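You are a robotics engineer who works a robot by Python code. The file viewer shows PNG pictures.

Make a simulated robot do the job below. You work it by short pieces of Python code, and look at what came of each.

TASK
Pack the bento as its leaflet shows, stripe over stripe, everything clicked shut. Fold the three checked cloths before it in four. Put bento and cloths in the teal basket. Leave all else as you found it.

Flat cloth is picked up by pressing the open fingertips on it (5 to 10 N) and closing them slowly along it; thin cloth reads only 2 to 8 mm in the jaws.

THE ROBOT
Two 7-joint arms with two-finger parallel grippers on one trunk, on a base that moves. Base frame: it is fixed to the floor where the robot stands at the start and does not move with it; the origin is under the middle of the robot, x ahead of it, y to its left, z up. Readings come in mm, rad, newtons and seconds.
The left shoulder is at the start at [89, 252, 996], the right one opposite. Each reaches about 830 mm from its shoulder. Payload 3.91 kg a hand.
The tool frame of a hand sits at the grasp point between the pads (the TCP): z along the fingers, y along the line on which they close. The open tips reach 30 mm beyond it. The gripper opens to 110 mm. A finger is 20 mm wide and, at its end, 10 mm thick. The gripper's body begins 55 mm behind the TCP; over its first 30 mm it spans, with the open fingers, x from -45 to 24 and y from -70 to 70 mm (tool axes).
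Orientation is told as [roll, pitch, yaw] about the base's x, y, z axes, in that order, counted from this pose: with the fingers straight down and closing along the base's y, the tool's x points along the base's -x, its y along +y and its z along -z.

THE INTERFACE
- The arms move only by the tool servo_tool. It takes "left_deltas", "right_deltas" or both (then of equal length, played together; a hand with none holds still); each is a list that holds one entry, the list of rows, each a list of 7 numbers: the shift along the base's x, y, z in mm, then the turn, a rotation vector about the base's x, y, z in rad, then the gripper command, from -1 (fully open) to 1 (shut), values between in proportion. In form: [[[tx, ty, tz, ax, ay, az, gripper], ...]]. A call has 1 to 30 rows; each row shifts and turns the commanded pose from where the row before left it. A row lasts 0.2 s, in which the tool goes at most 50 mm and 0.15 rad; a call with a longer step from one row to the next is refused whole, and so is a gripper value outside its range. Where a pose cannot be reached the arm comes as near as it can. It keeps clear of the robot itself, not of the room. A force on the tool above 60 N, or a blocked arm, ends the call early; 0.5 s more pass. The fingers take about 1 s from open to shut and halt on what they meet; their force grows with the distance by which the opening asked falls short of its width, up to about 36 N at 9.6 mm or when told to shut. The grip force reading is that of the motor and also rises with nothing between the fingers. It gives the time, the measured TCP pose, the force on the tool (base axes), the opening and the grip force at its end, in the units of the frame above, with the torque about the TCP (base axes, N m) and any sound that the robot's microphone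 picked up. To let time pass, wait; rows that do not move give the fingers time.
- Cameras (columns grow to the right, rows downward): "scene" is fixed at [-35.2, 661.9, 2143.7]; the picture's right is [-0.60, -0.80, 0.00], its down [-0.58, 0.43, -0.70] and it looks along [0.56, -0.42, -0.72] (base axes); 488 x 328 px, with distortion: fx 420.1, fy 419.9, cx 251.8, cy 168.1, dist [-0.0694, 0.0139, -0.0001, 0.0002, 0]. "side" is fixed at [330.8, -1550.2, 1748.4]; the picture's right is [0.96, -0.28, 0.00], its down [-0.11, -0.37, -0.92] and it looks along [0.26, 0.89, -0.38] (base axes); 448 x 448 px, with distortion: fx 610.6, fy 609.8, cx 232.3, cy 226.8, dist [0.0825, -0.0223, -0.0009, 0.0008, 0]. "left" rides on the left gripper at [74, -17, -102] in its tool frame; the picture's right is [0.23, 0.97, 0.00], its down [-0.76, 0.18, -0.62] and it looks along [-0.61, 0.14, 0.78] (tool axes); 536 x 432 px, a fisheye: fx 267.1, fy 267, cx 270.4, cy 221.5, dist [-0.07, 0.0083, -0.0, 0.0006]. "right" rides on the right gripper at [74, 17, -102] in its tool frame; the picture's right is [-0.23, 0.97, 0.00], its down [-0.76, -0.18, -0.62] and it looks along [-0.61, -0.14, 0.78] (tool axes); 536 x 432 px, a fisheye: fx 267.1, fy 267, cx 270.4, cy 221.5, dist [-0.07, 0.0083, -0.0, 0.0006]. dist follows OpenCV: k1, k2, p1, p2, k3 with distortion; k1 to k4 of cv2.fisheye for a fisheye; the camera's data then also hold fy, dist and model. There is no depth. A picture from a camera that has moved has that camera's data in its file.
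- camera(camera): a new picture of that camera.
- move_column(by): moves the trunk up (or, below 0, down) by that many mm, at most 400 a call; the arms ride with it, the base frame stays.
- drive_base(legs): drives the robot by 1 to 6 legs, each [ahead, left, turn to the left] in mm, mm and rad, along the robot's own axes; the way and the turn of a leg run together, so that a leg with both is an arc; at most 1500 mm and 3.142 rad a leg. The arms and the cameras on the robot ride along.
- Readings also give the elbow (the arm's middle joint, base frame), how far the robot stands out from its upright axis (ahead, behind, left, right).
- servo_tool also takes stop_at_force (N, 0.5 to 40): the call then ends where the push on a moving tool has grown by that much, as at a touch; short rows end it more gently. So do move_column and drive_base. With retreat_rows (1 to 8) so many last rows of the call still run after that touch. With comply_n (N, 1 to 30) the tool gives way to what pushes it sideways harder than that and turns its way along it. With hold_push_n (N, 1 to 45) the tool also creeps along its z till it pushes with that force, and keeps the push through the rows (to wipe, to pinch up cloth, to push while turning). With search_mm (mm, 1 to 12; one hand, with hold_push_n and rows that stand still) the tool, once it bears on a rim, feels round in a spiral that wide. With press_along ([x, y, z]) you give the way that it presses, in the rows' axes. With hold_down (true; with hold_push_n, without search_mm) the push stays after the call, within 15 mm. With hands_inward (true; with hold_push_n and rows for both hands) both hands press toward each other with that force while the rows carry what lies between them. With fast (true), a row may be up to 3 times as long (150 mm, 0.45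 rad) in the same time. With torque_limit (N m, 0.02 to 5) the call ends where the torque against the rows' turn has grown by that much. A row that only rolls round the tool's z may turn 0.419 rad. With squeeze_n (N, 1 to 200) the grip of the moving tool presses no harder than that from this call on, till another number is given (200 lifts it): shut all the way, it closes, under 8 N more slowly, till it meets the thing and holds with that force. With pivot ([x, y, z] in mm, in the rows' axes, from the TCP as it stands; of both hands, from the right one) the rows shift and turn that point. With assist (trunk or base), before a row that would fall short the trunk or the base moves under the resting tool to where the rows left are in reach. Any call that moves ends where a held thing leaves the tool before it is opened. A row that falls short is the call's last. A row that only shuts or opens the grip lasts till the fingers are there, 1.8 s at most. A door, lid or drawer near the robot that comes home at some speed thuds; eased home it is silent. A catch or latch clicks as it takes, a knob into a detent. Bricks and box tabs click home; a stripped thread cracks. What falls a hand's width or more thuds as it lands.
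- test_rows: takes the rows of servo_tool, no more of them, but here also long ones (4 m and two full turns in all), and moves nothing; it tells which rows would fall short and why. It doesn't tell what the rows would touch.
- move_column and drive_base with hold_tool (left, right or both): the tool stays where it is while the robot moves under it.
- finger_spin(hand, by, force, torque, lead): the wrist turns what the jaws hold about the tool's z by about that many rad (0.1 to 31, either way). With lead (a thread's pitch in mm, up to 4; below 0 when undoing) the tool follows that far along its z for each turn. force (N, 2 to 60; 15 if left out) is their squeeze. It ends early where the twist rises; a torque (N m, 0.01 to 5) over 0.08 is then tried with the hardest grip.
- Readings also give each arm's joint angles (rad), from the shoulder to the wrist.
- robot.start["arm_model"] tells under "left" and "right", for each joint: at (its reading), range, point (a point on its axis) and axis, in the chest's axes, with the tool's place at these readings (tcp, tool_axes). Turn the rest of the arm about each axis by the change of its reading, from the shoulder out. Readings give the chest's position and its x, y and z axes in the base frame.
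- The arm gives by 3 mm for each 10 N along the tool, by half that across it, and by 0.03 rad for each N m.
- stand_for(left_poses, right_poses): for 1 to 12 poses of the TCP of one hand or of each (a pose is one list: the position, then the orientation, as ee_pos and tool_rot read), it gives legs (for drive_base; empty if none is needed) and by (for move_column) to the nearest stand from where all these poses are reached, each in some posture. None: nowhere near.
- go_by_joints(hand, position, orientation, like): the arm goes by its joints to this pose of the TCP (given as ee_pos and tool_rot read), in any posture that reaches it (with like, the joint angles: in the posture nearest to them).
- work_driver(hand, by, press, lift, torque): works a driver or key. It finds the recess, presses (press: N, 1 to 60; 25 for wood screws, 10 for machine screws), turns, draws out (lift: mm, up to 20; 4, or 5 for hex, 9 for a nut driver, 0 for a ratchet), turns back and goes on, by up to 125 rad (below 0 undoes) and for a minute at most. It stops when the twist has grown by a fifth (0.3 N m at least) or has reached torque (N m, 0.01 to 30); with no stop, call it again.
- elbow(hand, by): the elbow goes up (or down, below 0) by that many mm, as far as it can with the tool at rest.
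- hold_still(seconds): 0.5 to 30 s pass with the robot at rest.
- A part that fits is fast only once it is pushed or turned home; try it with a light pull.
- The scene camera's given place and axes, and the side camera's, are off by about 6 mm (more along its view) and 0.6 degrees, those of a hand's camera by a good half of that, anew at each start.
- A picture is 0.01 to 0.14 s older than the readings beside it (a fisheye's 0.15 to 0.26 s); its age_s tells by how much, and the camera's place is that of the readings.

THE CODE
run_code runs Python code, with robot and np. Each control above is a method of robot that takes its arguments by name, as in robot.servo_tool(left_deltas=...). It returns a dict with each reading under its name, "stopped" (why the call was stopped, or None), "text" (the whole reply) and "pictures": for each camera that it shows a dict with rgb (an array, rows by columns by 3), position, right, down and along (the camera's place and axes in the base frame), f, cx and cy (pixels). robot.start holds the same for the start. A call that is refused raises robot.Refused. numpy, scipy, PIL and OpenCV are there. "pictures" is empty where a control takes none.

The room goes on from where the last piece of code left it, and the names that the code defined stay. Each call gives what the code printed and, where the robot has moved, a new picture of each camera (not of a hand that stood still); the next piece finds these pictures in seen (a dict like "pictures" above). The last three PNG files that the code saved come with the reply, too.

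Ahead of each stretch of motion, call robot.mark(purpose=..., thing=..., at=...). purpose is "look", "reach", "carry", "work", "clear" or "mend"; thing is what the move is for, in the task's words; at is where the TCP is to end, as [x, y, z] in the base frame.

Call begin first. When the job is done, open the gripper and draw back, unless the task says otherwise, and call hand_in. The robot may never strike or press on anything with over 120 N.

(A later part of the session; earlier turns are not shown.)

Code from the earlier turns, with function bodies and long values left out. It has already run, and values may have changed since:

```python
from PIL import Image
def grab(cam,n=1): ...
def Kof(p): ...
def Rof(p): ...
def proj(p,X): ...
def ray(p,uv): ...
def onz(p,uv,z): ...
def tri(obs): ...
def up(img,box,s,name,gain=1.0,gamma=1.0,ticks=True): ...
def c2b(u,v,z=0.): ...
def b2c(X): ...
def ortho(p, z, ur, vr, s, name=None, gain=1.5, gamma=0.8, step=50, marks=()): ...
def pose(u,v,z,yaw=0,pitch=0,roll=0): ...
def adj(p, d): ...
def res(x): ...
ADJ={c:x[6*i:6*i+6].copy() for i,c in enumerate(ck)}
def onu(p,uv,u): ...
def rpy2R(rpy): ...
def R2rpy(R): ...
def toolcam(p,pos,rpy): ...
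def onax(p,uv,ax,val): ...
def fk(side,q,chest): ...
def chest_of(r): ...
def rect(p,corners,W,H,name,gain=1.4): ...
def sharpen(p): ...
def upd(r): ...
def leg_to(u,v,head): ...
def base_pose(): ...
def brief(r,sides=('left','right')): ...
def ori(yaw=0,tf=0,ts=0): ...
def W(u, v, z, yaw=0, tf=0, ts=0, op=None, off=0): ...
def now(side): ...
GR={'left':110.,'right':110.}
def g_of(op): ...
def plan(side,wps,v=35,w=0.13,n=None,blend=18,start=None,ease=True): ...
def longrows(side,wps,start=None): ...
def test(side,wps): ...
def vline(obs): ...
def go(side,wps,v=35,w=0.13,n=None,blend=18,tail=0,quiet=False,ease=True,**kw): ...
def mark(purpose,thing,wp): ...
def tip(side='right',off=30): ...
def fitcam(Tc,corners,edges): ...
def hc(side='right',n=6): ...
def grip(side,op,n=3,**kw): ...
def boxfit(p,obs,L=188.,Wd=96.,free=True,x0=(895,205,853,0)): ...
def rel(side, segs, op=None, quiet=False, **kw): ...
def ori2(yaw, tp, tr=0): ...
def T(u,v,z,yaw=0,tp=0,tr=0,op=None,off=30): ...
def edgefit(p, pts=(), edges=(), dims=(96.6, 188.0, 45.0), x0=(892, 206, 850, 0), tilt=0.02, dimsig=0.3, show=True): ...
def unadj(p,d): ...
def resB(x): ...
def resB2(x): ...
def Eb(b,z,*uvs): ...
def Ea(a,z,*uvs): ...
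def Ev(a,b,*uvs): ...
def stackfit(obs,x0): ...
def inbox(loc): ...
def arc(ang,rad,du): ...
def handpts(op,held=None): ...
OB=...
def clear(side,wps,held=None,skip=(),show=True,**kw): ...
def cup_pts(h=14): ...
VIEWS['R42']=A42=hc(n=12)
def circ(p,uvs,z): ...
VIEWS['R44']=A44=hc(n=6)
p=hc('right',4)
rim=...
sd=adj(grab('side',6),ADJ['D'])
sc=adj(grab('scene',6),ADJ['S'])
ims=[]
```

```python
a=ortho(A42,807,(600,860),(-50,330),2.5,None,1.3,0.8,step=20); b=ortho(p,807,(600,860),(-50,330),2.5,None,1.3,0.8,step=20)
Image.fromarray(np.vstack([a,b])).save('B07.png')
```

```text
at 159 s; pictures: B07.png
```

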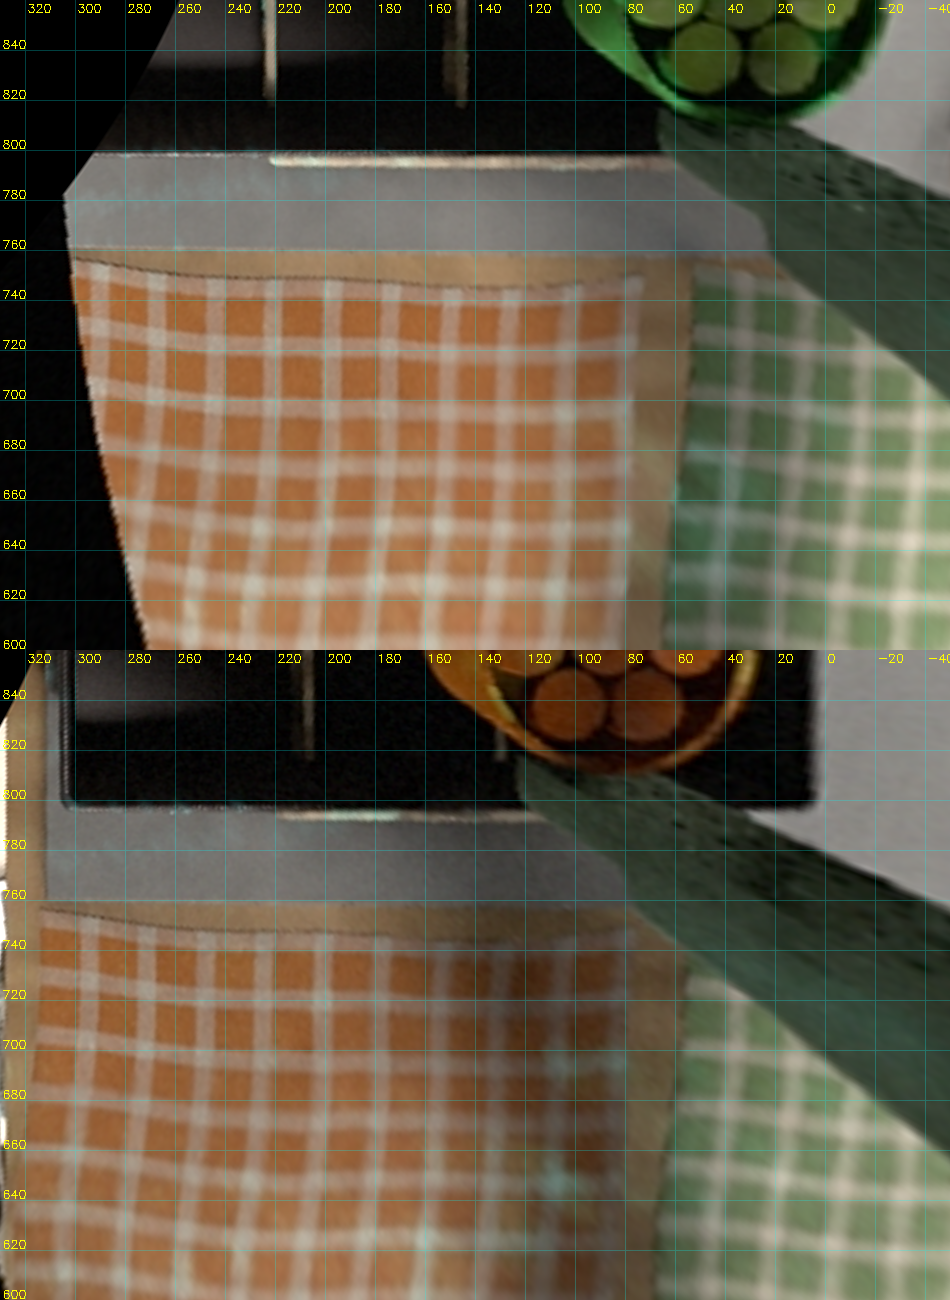

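```python
mark('carry','orange cup',T(883.5,208,869.6,-90,12))
rel('right',[(1.8,6,-5,1),(0,0,-7,1)],quiet=True)
r=rel('right',[(0,0,-24,5),(0,0,-14,6)],stop_at_force=3)
p=hc('right',4); A46=p
up(p['rgb'],(120,20,440,300),3,'B08.png',2.0,0.8)
```

```text
t 162.0 stopped: stopped in row 11 (right hand): the force on the tool changed by as much as was asked; the commanded pose now lies on the row's line, as far along as the tool got
  right uvz [884.2 212.9 899.1] rpy_c [  0.1 -12.1 -89.7] F_uvz [-0.1 -0.5  0.6] T [0.03, -0.03, 0.02] open 50.2 gf 7.2 q [2.41, 0.2, -1.7, 0.9, 1.64, -1.78, 2.36] elb [ 652.3   49.7 1060.1]
  | right joints allow a turn about the tool's z of: [0.524, -5.236] | stops so far: 1 | stopped in row 11 (right hand): the force on the tool changed by as much as was asked; the commanded pose now lies on the row's line, as far along as the tool got
  tip [884.3 206.7 869.8]
at 162 s; pictures: scene, right, side, B08.png
```

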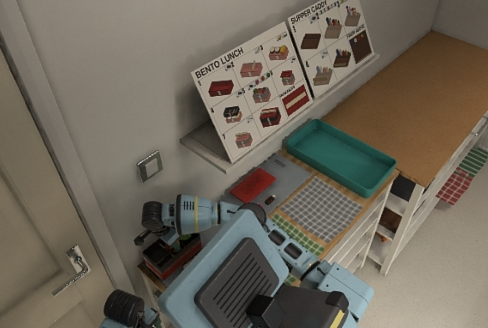

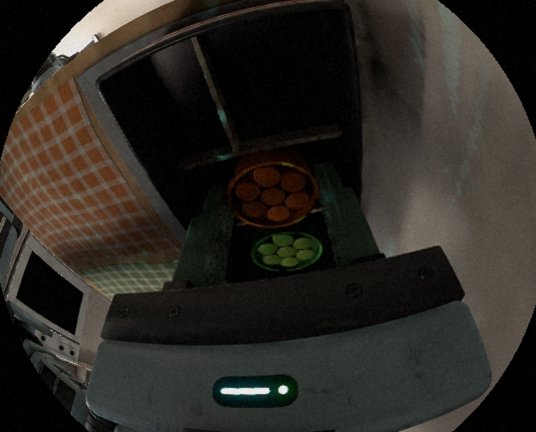

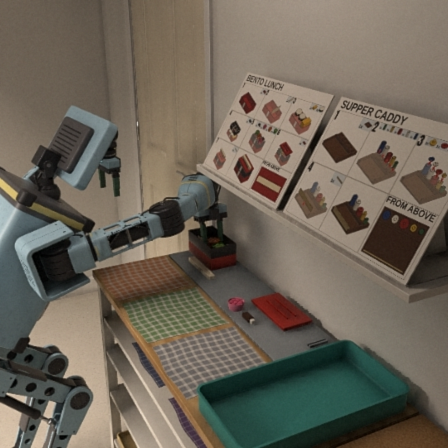

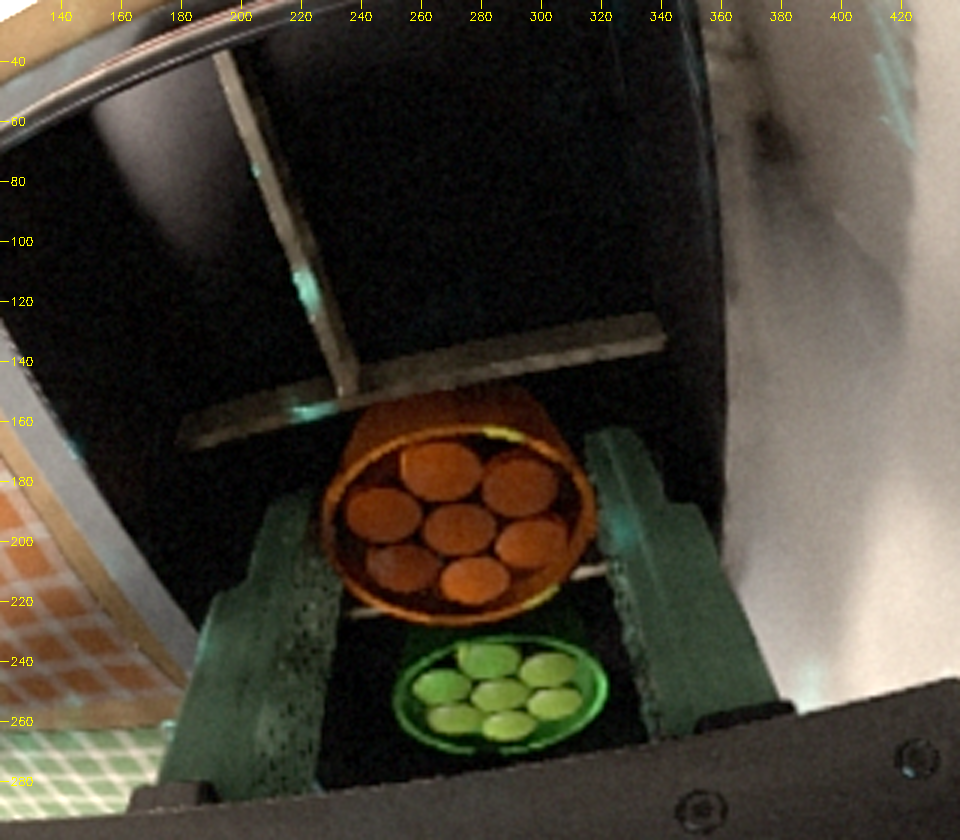

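```python
ortho(A46,870,(820,950),(190,320),6,'B09.png',2.5,0.7,step=10)
sd=adj(grab('side',8),ADJ['D']); sc=adj(grab('scene',8),ADJ['S'])
up(sd['rgb'],(215,280,325,340),9,'B10.png',1.3,0.8)
ortho(A44,815,(740,960),(-360,-100),4,'B11.png',1.3,0.8,step=20)
```

```text
at 162 s; pictures: B09.png, B10.png, B11.png
```

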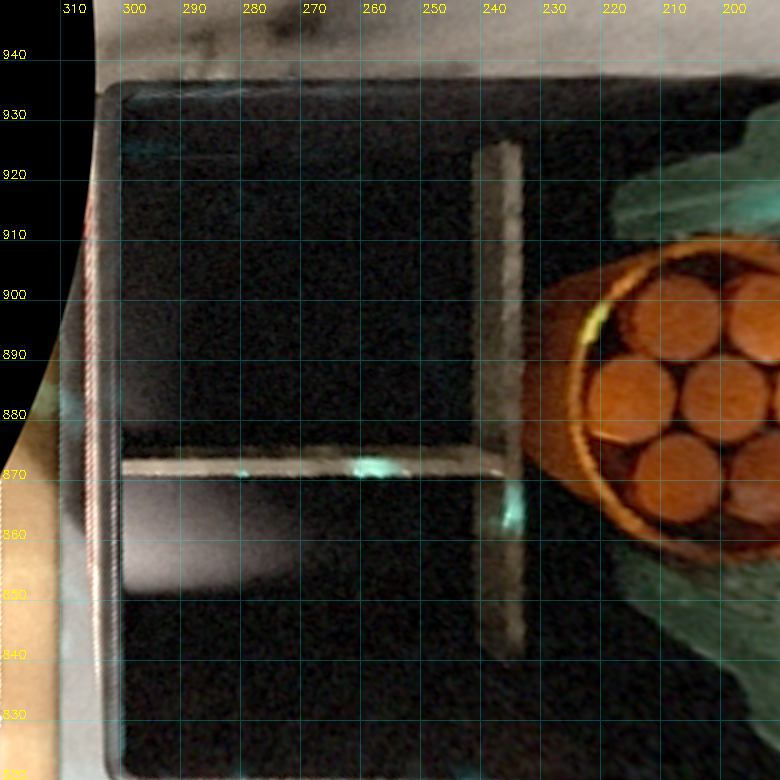

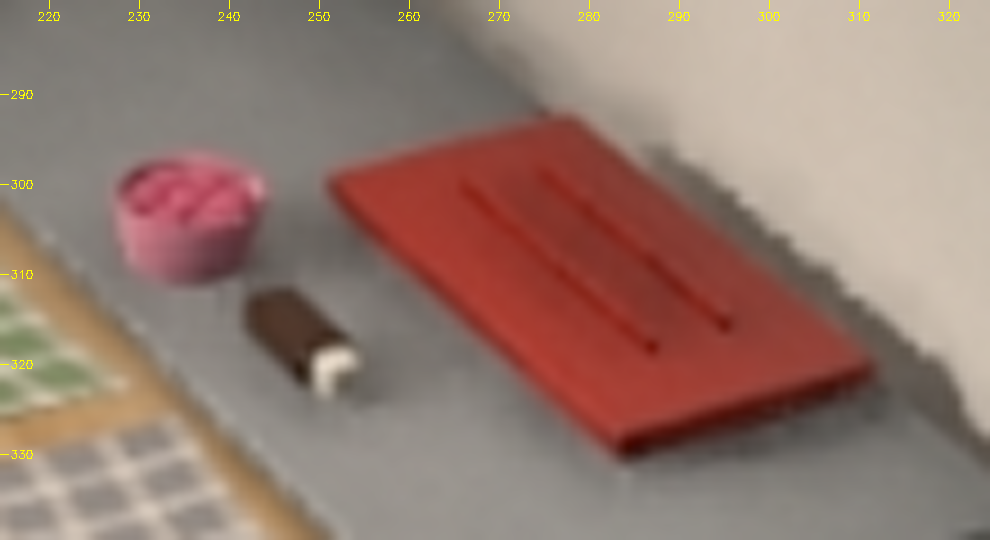

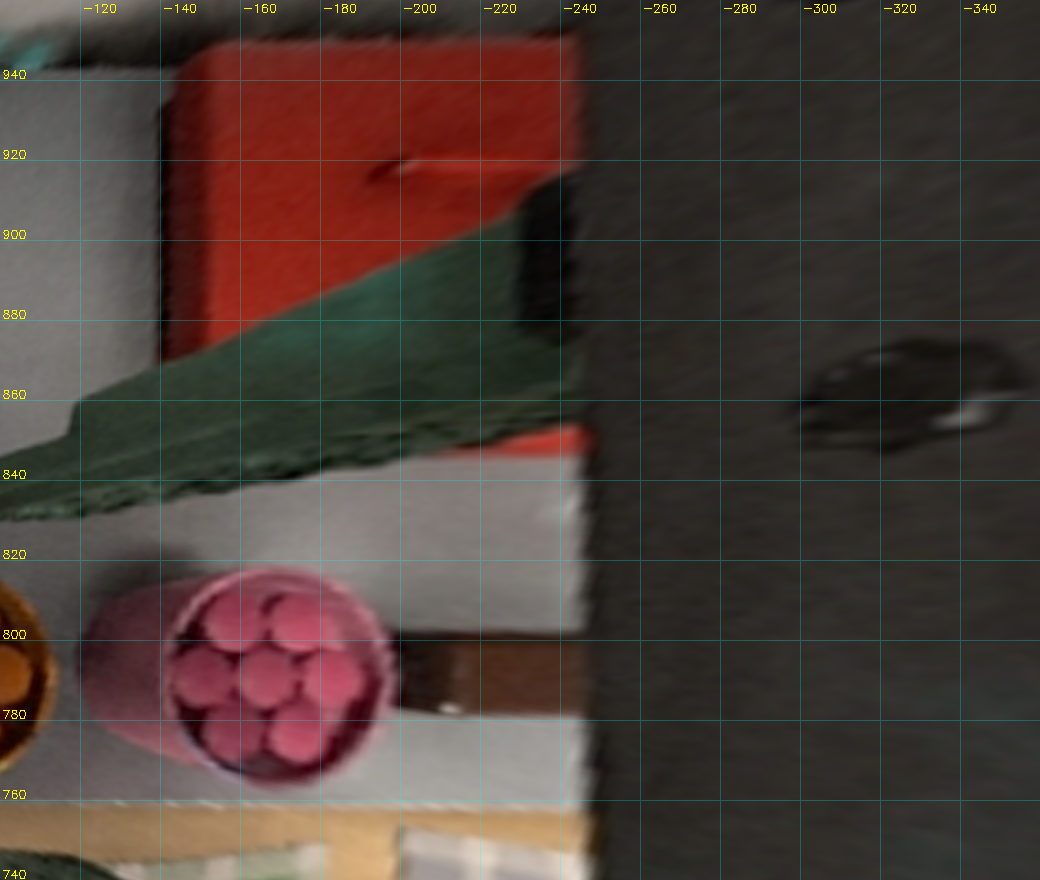

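```python
OB.pop('orange',None)
print(b2c(onz(sd,[(242,313),(247,311.5),(248.5,319),(253.5,317),(252,320)],821)), b2c(onz(sd,[(242,316.5),(248,322.5)],808.5)))
for tp in (0,6,12):
    print(tp, test('right',[T(884,207,912,-90,12),T(850,60,918,-90,tp),T(792,-225,850,-90,tp),T(792,-225,816,-90,tp),T(792,-215,860,-90,tp),T(820,60,925,-90,tp),T(860,265,915,-90,tp),T(860,265,871,-90,tp)]))
```

```text
[[ 786.  -199.7  821. ]
 [ 803.4 -198.9  821. ]
 [ 786.3 -238.5  821. ]
 [ 804.9 -235.5  821. ]
 [ 792.7 -248.1  821. ]] [[ 786.5 -198.9  808.5]
 [ 785.7 -236.9  808.5]]
0 every row is in reach
6 every row is in reach
12 every row is in reach
at 162 s; pictures: scene, side
```

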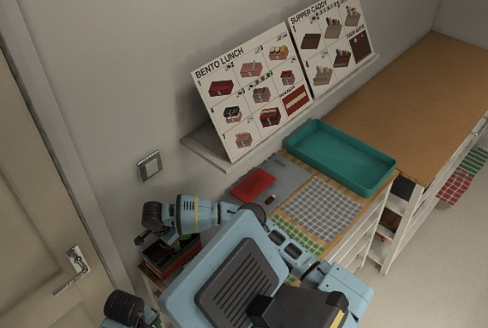

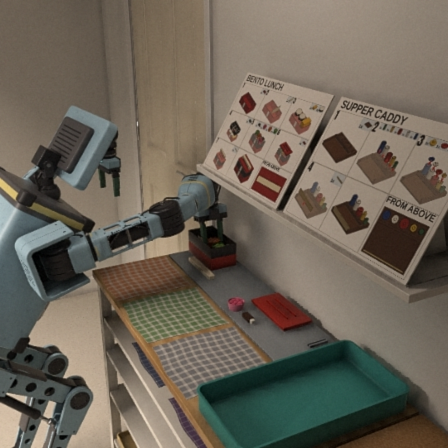

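```python
mark('clear','orange cup',T(884,207,912,-90,12))
GR['right']=50; grip('right',60,n=2)
rel('right',[(0,0,6,1),(0,0,18,1),(0,0,18,1)],quiet=True)
print(tip())
wps=[T(868,150,914,-90,10,op=55),T(835,70,912,-90,7,op=50),T(795,-100,880,-90,3,op=42),T(792,-220,846,-90,3,op=40)]
c=clear('right',wps,v=40,blend=18)
if tip()[2]>905 and c>5:
    mark('reach','soy bottle',T(792,-220,816,-90,3))
    go('right',wps,v=40,tail=1)
    A47=hc('right',4); print(tip())
    up(A47['rgb'],(140,40,420,280),3.5,'B12.png',1.2,0.8)
    ortho(A47,821,(750,850),(-280,-160),7,'B13.png',1.3,0.8,step=10)
```

```text
t 162.7 stopped: None
  right uvz [884.7 213.7 898.9] rpy_c [  0.1 -12.1 -90. ] F_uvz [-0.2 -0.2 -0.1] T [0.02, -0.02, 0.01] open 60.3 gf 0.1 q [2.41, 0.2, -1.7, 0.89, 1.63, -1.78, 2.36] elb [ 652.9   51.7 1059.8]
  | right joints allow a turn about the tool's z of: [0.524, -5.236] | stops so far: 1
[884.  207.8 911.6]
clearance {'shelf': 21.9, 'bento': 15.7, 'pink': 20.7, 'soy': 22.6}
t 166.7 stopped: None
  right uvz [ 791.9 -219.3  875.7] rpy_c [ -0.2  -2.9 -89.8] F_uvz [ 0.3 -0.1  0.2] T [0.01, 0.05, 0.01] open 40.0 gf 0.1 q [2.44, 1.26, -1.68, 1.35, 1.57, -1.72, 1.77] elb [ 488.9 -242.9 1023. ]
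  | right joints allow a turn about the tool's z of: [1.222, -4.712] | stops so far: 1
[ 791.9 -220.8  845.7]
at 167 s; pictures: scene, right, side, B12.png, B13.png
```

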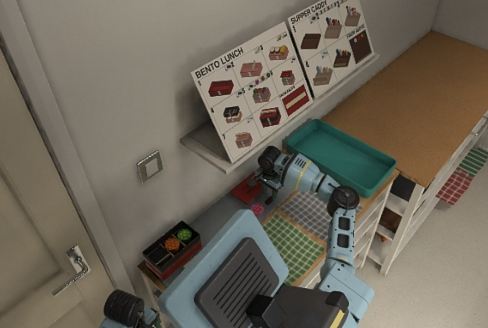

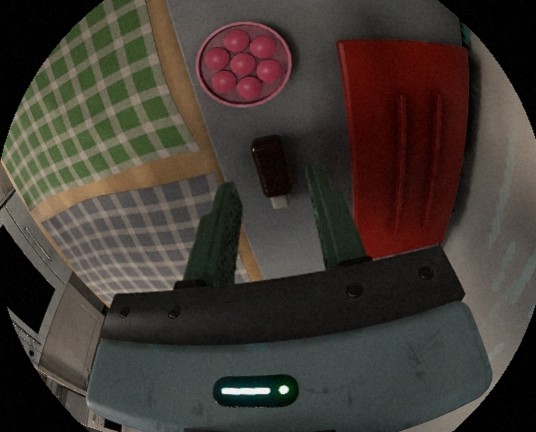

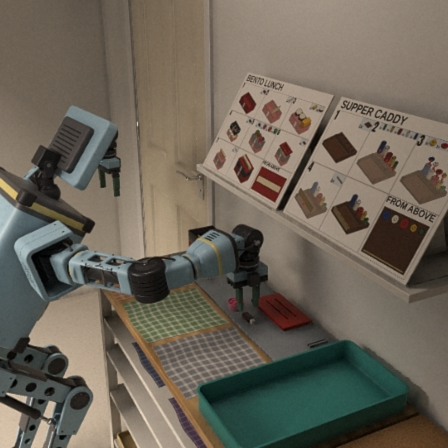

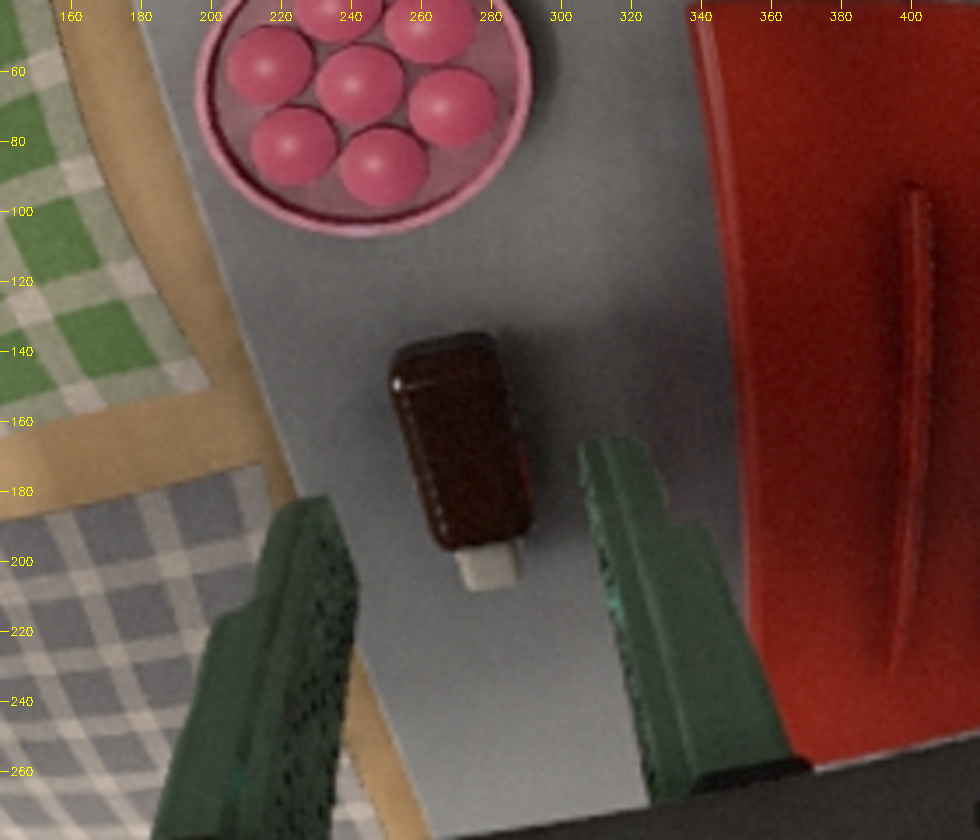

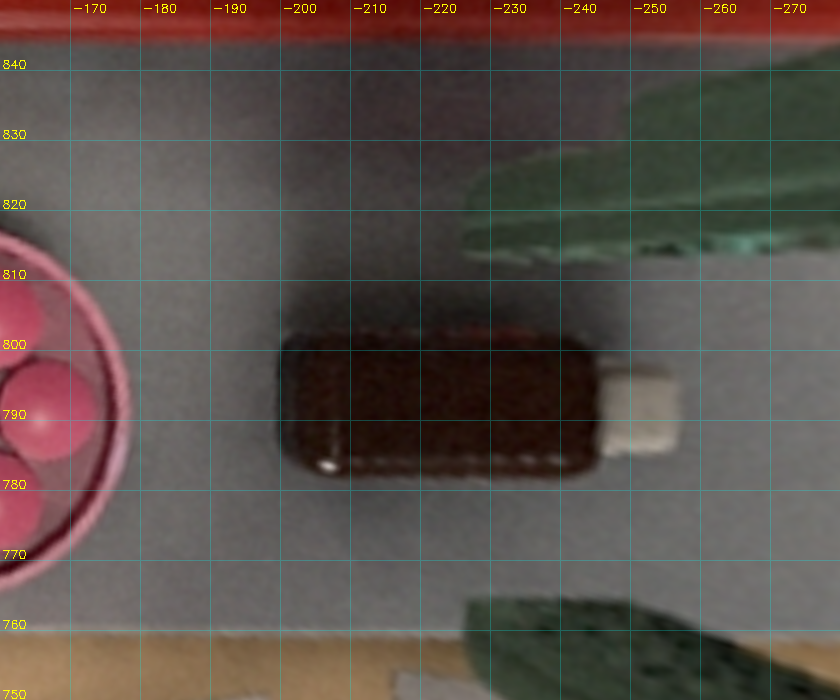

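```python
go('right',[T(792.3,-226,830,-90,3,op=34),T(792.3,-227,815,-90,3,op=32)],v=15,blend=5)
print(tip())
grip('right',0,n=1,squeeze_n=8)
mark('carry','soy bottle',T(860,266,871,-90,3))
r=rel('right',[(0,0,4,1),(0,0,16,1),(0,0,8,1),(0,0,0,1)])
A48=hc('right',4)
up(A48['rgb'],(180,90,380,260),5,'B14.png',1.3,0.8)
```

```text
t 167.8 stopped: None
  right uvz [ 792.8 -225.1  845.6] rpy_c [  0.   -3.3 -90.4] F_uvz [ 0.1 -0.3  0.1] T [0.05, 0.02, 0.0] open 31.7 gf 0.0 q [2.38, 1.28, -1.69, 1.35, 1.55, -1.65, 1.77] elb [ 486.1 -245.5 1014. ]
  | right joints allow a turn about the tool's z of: [1.222, -4.712] | stops so far: 1
[ 792.8 -226.8  815.7]
t 169.0 stopped: None
  right uvz [ 792.8 -225.1  845.6] rpy_c [  0.   -3.3 -90.2] F_uvz [ 0.3 -0.2  0.3] T [0.04, 0.03, 0.01] open 21.6 gf 6.2 q [2.38, 1.28, -1.69, 1.35, 1.55, -1.65, 1.77] elb [ 486.1 -245.5 1014. ]
  | right joints allow a turn about the tool's z of: [1.222, -4.712] | stops so far: 1
t 170.1 stopped: None
  right uvz [ 792.9 -224.5  873.4] rpy_c [  0.1  -3.3 -90.2] F_uvz [ 0.3 -0.6  0. ] T [0.07, 0.05, 0.0] open 21.6 gf 6.4 q [2.42, 1.27, -1.65, 1.34, 1.55, -1.72, 1.76] elb [ 488.6 -243.9 1021.1]
  | right joints allow a turn about the tool's z of: [1.222, -4.712] | stops so far: 1
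  tip [ 793.  -226.2  843.5]
at 170 s; pictures: scene, right, side, B14.png
```

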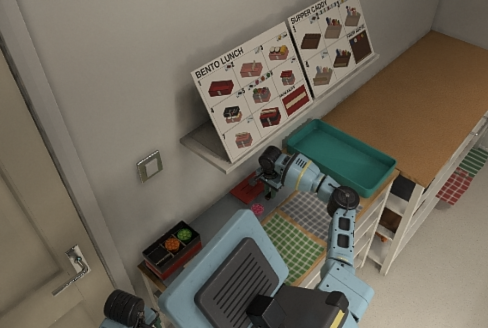

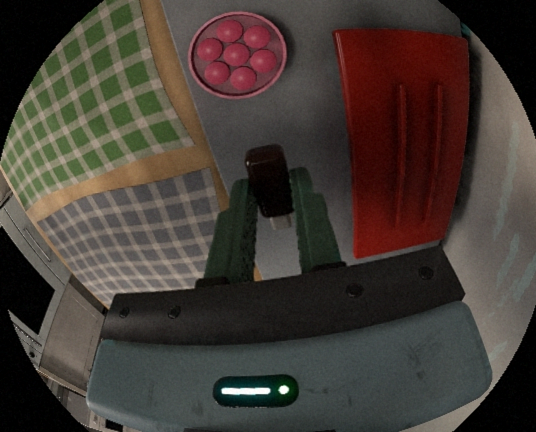

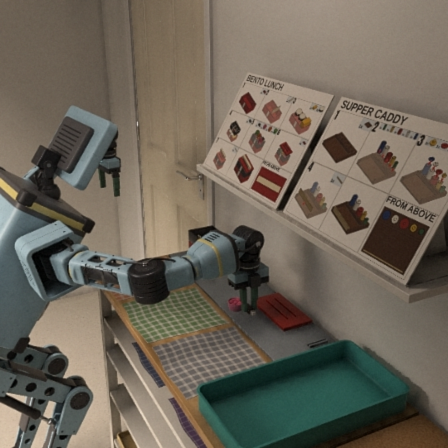

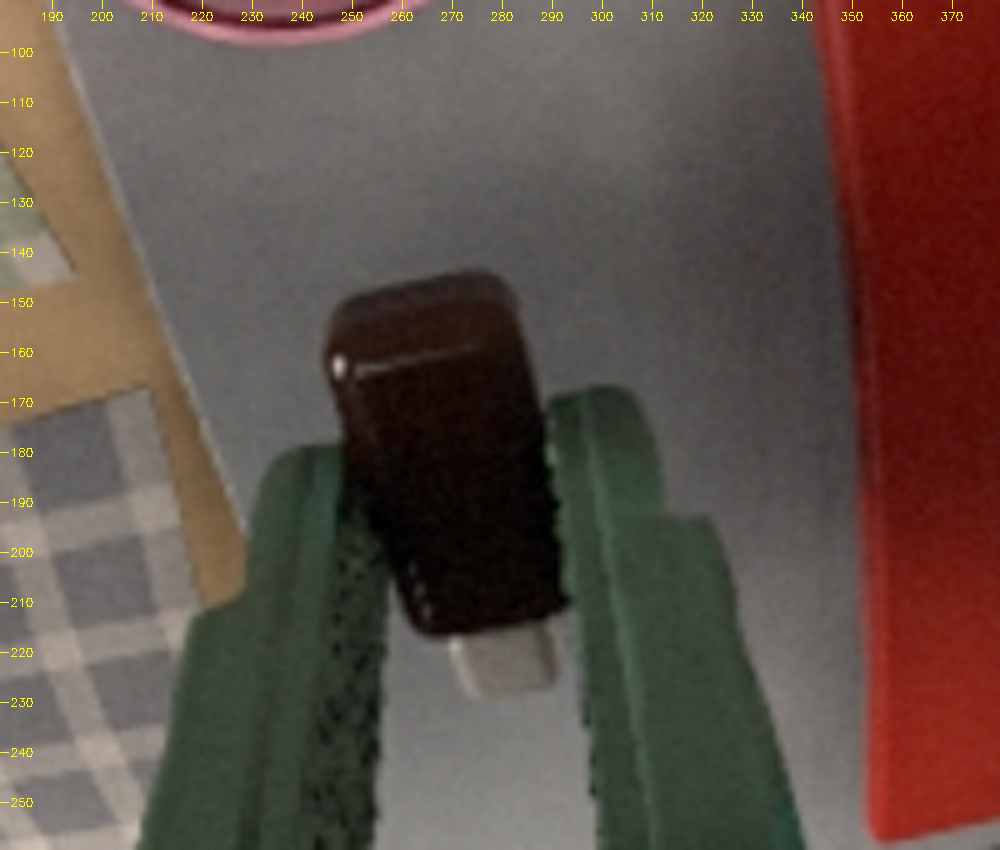

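```python
OB.pop('soy',None); OB['bento']=(834,934,118,307,800,894)
soy=np.array([(x,y,z) for x in(-32,0,24) for y in(-11,11) for z in(23,38)],float)
wps=[T(796,-150,880,-90,3,0),T(825,50,916,-90,3,-3),T(858,200,917,-90,3,-8),T(861,271,908,-90,3,-9)]
print(test('right',wps+[T(858,272,870,-90,3,-9)]))
c=clear('right',wps,held=(22,soy),v=40,blend=18)
if c>3:
    go('right',wps,v=40,tail=1)
    A49=hc('right',6); print(tip())
    up(A49['rgb'],(160,40,400,260),4.5,'B15.png',2.0,0.7)
    ortho(A49,870,(810,950),(200,330),6,'B16.png',2.5,0.7,step=10)
```

```text
every row is in reach
clearance {'wall': 13.9, 'shelf': 17.6, 'bento': 3.1, 'pink': 12.6}
t 173.6 stopped: None
  right uvz [864.4 272.6 937.8] rpy_c [ -8.7  -2.9 -89.7] F_uvz [ 0.8 -0.5  0.2] T [0.06, 0.09, 0.01] open 21.6 gf 6.1 q [2.42, 0.03, -1.58, 0.61, 1.76, -1.9, 2.3] elb [ 645.6  107.1 1068.1]
  | right joints allow a turn about the tool's z of: [0.698, -5.236] | stops so far: 1
[859.9 271.1 908.2]
at 174 s; pictures: scene, right, side, B15.png, B16.png
```

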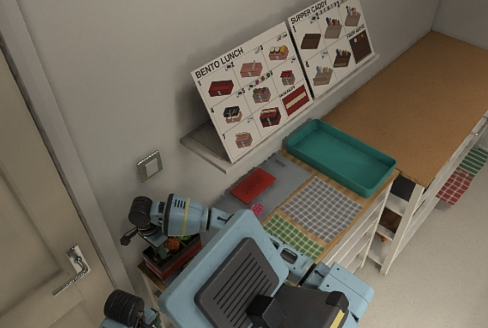

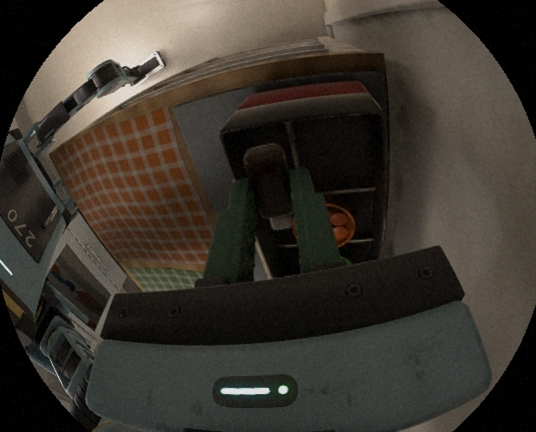

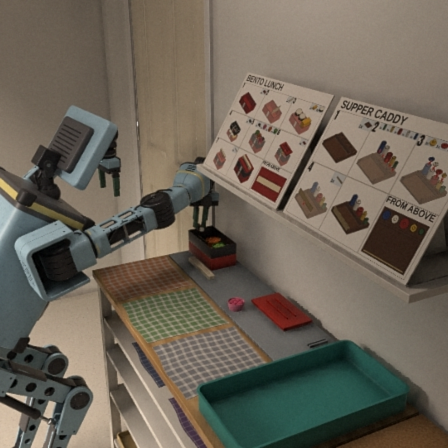

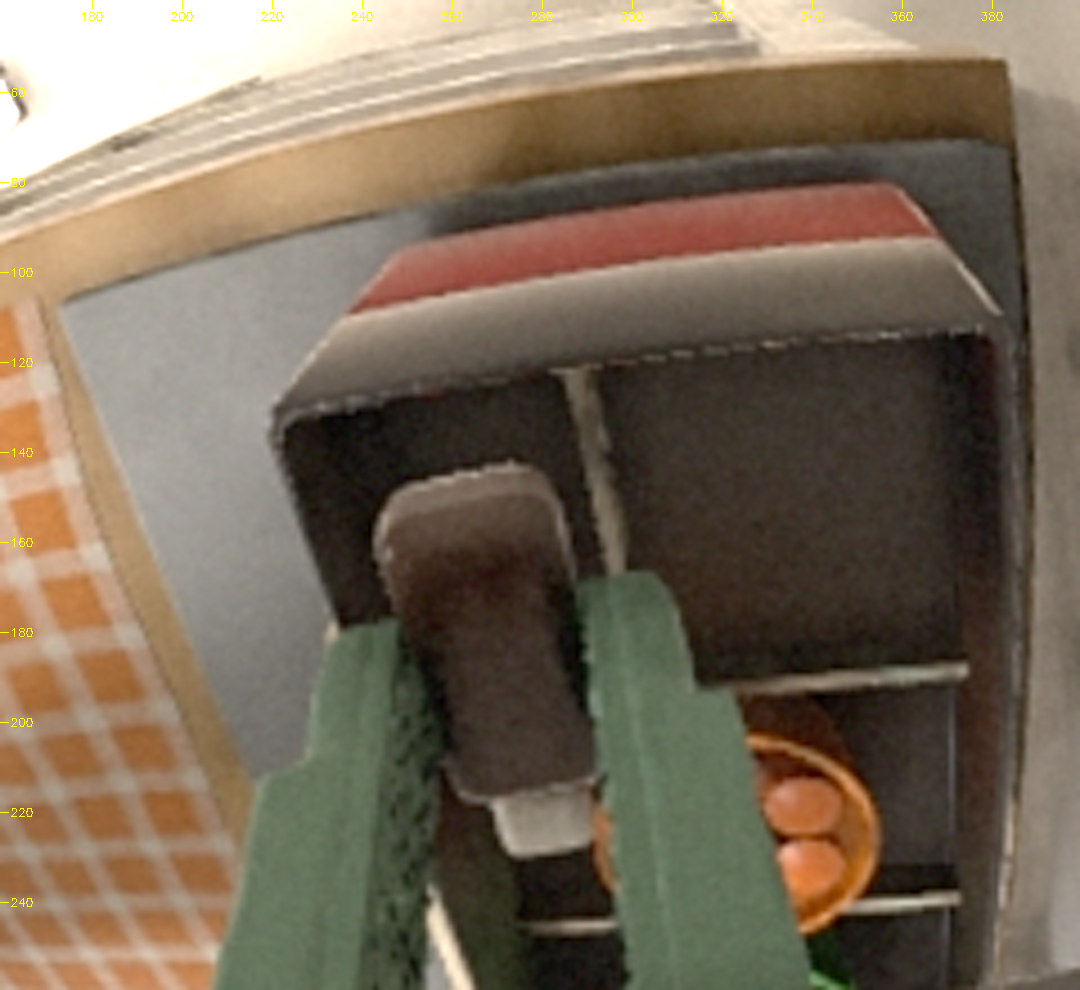

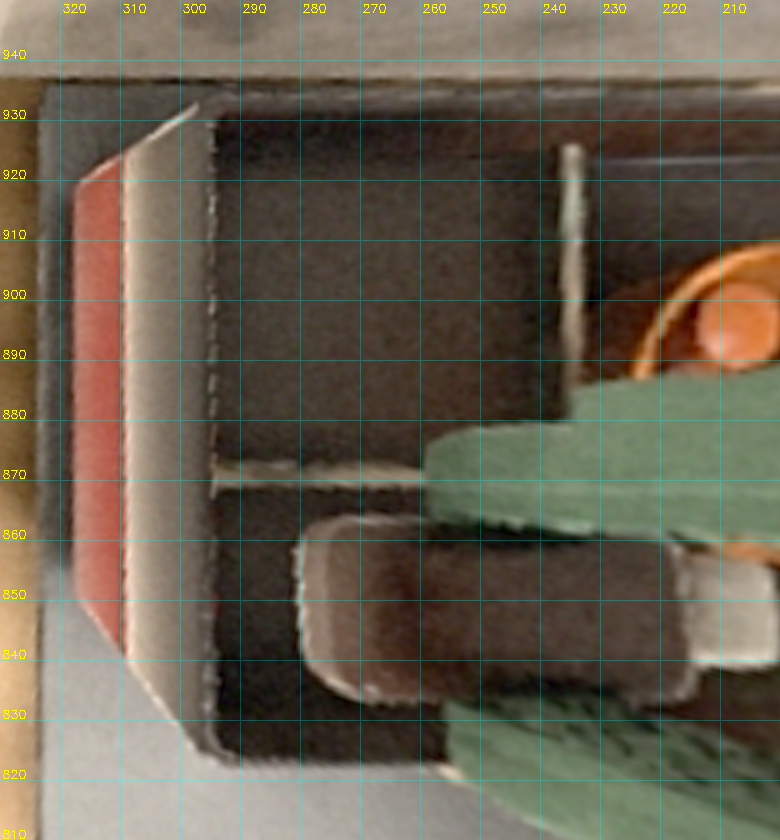

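```python
print('rim',b2c(onz(A49,[(219,134),(225,155),(232,177),(222,135),(250,125),(300,119.5),(378,113),(383,113)],893.5)))
print('div',b2c(onz(A49,[(285.5,124),(290,124),(295,165),(298.5,165),(345,191),(374,188)],870)))
t=tip(); print(t,b2c(A49['position']))
print('bottle top',b2c(onz(A49,[(243,162),(258,212),(286,160),(293,210),(280,229)],913)))
print('bottle low',b2c(onz(A49,[(262,145)],902)))
p0,R0=now('right')
for y in (-20.8,-10.8,10.8,20.8):
    X=p0+R0@np.array([10,y,30]); print(y,b2c(X),proj(A49,[X]))
```

```text
rim [[833.7 303.2 893.5]
 [832.7 288.6 893.5]
 [832.  272.1 893.5]
 [835.3 302.2 893.5]
 [853.4 304.9 893.5]
 [881.4 303.6 893.5]
 [924.8 303.5 893.5]
 [927.7 303.4 893.5]]
div [[869.2 292.9 870. ]
 [872.  292.5 870. ]
 [869.5 261.  870. ]
 [871.9 260.7 870. ]
 [902.9 234.4 870. ]
 [925.4 235.2 870. ]]
[859.9 271.1 908.2] [ 895.7  354.9 1029.8]
bottle top [[850.1 292.2 913. ]
 [849.  257.2 913. ]
 [872.5 289.9 913. ]
 [870.1 256.4 913. ]
 [859.3 241.9 913. ]]
bottle low [[859.4 295.1 902. ]]
-20.8 [839.3 281.1 910.8] [[231.4 179.4]]
-10.8 [849.2 281.1 909.3] [[248.4 175.6]]
10.8 [870.5 281.  906. ] [[286.6 167.8]]
20.8 [880.4 281.  904.5] [[304.6 164.4]]
at 174 s; pictures: none, as the robot has not moved
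```

```python
rel('right',[(-2.2,1.5,-4,1),(0,0,-6,1)],quiet=True)
r=rel('right',[(0,0,-20,4),(0,0,-7,4)],stop_at_force=2.5)
A50=hc('right',6)
up(A50['rgb'],(160,60,400,280),4.5,'B17.png',2.0,0.7)
```

```text
t 176.6 stopped: stopped in row 8 (right hand): the force on the tool changed by as much as was asked; the commanded pose now lies on the row's line, as far along as the tool got
  right uvz [863.3 274.2 903.5] rpy_c [ -9.   -2.6 -89.8] F_uvz [ 0.1  0.1 -0.1] T [-0.02, 0.0, 0.0] open 21.6 gf 6.1 q [2.38, 0.07, -1.63, 0.69, 1.8, -1.83, 2.34] elb [ 650.6   96.  1053.1]
  | right joints allow a turn about the tool's z of: [0.698, -5.236] | stops so far: 1 | stopped in row 8 (right hand): the force on the tool changed by as much as was asked; the commanded pose now lies on the row's line, as far along as the tool got
  tip [858.6 272.9 873.9]
at 177 s; pictures: scene, right, side, B17.png
```

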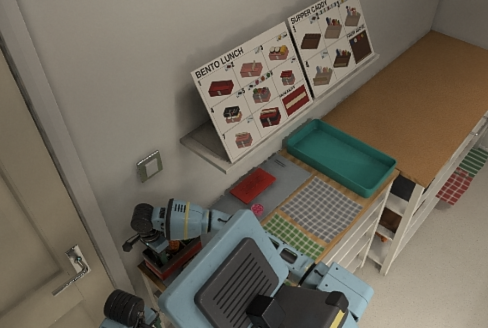

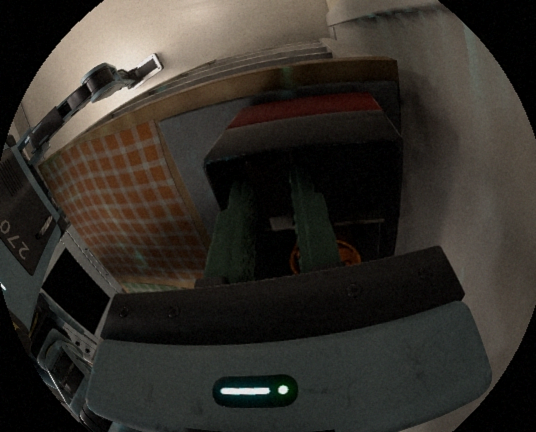

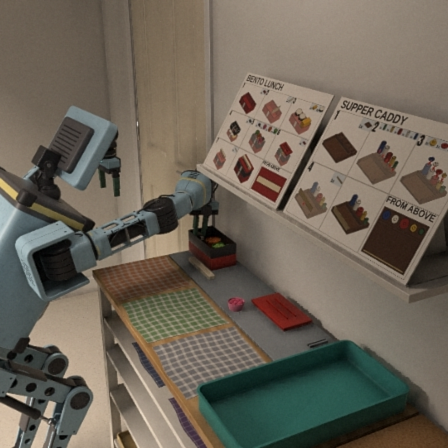

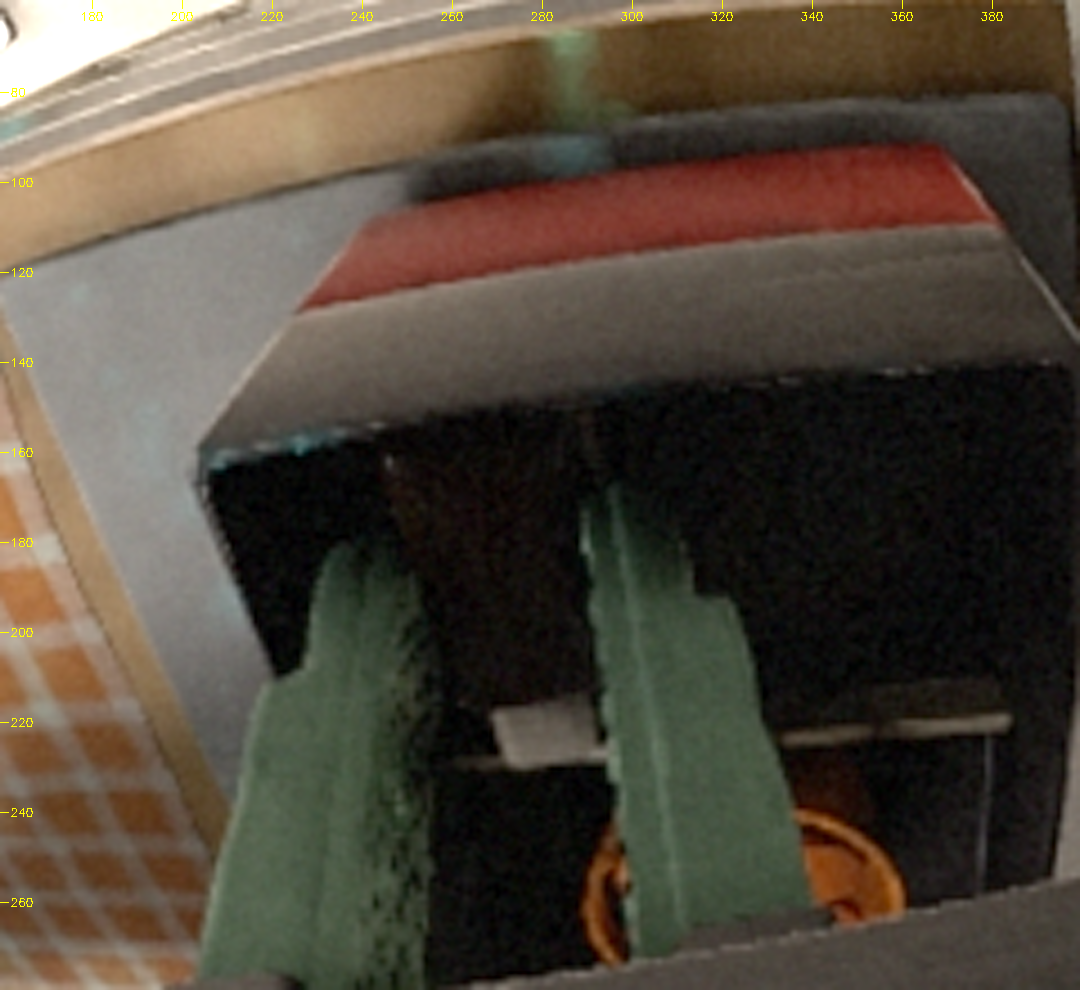

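```python
mark('clear','soy bottle',T(864,272,910,-90,3,-9))
r=rel('right',[(1.0,0,0.3,1),(1.2,0,0.3,1),(0,0,0,2)],op=26.5)
A51=hc('right',6)
up(A51['rgb'],(160,60,400,280),4.5,'B18.png',3.0,0.7)
```

```text
t 177.5 stopped: None
  right uvz [865.1 273.7 904.7] rpy_c [ -9.   -2.6 -89.8] F_uvz [-0.1  0.3 -0.2] T [-0.04, -0.01, 0.02] open 26.5 gf 0.0 q [2.38, 0.06, -1.63, 0.67, 1.8, -1.83, 2.32] elb [ 650.2   99.  1053.1]
  | right joints allow a turn about the tool's z of: [0.698, -5.236] | stops so far: 1
  tip [860.5 272.3 875.1]
at 178 s; pictures: scene, right, side, B18.png
```

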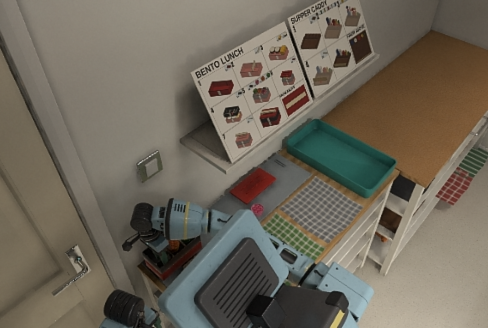

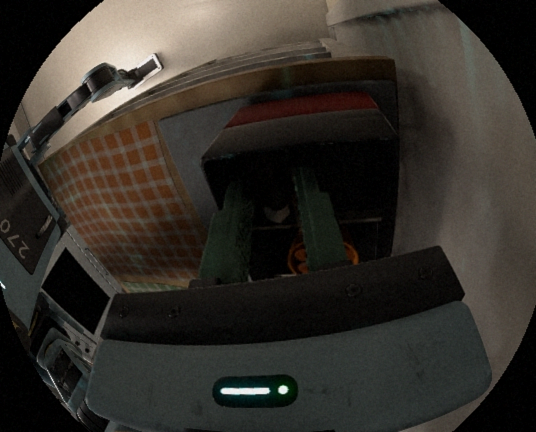

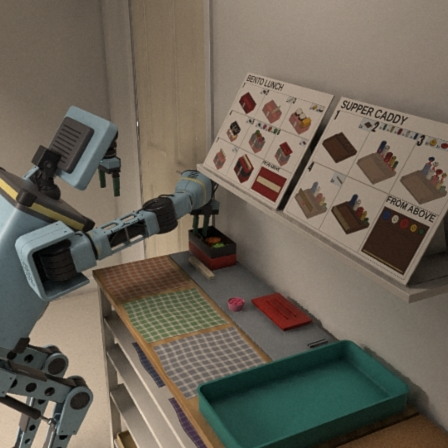

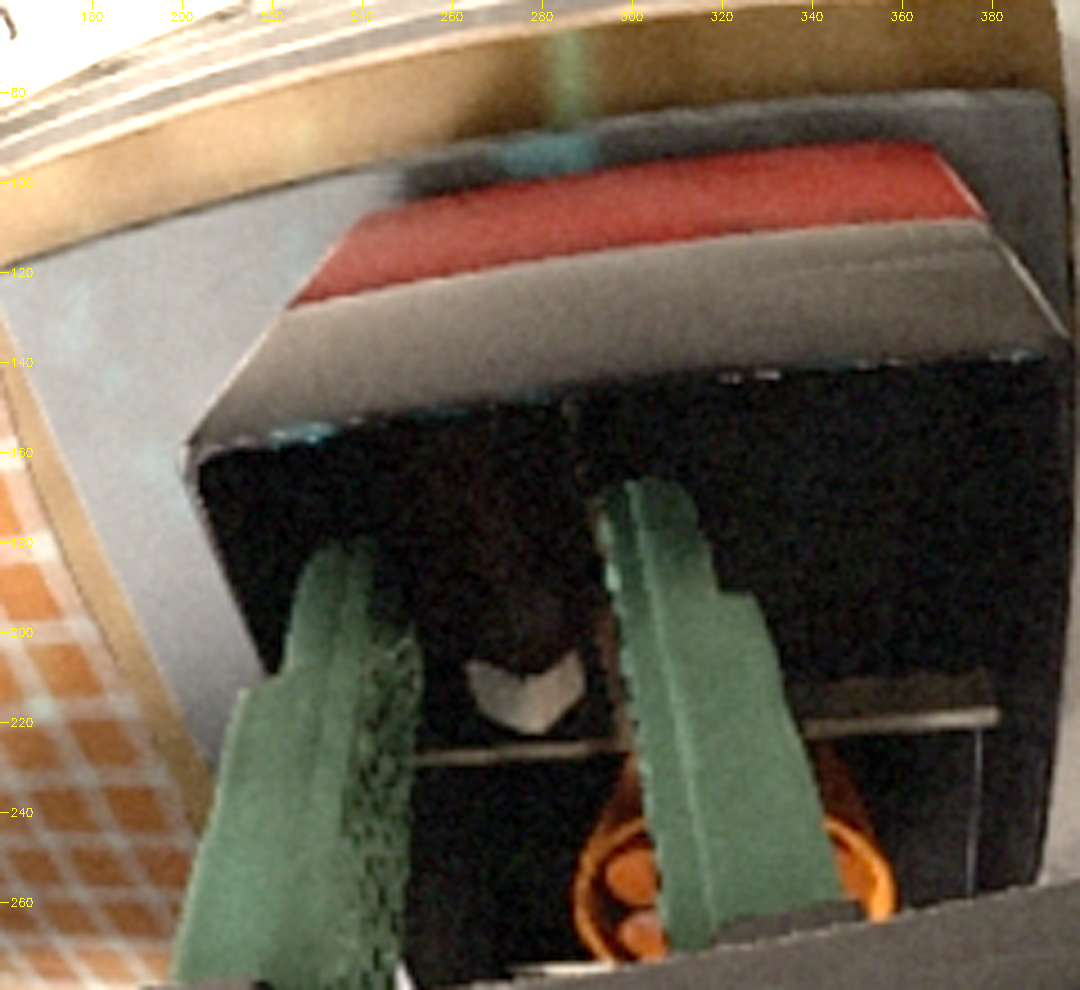

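```python
A51=hc('right',24)
up(A51['rgb'],(210,130,330,250),9,'B19.png',5.0,0.7)
ortho(A51,870,(825,900),(220,310),11,'B20.png',5,0.7,step=10)
print(b2c(A51['position']))
```

```text
[897.1 355.4 997.1]
at 178 s; pictures: B19.png, B20.png
```

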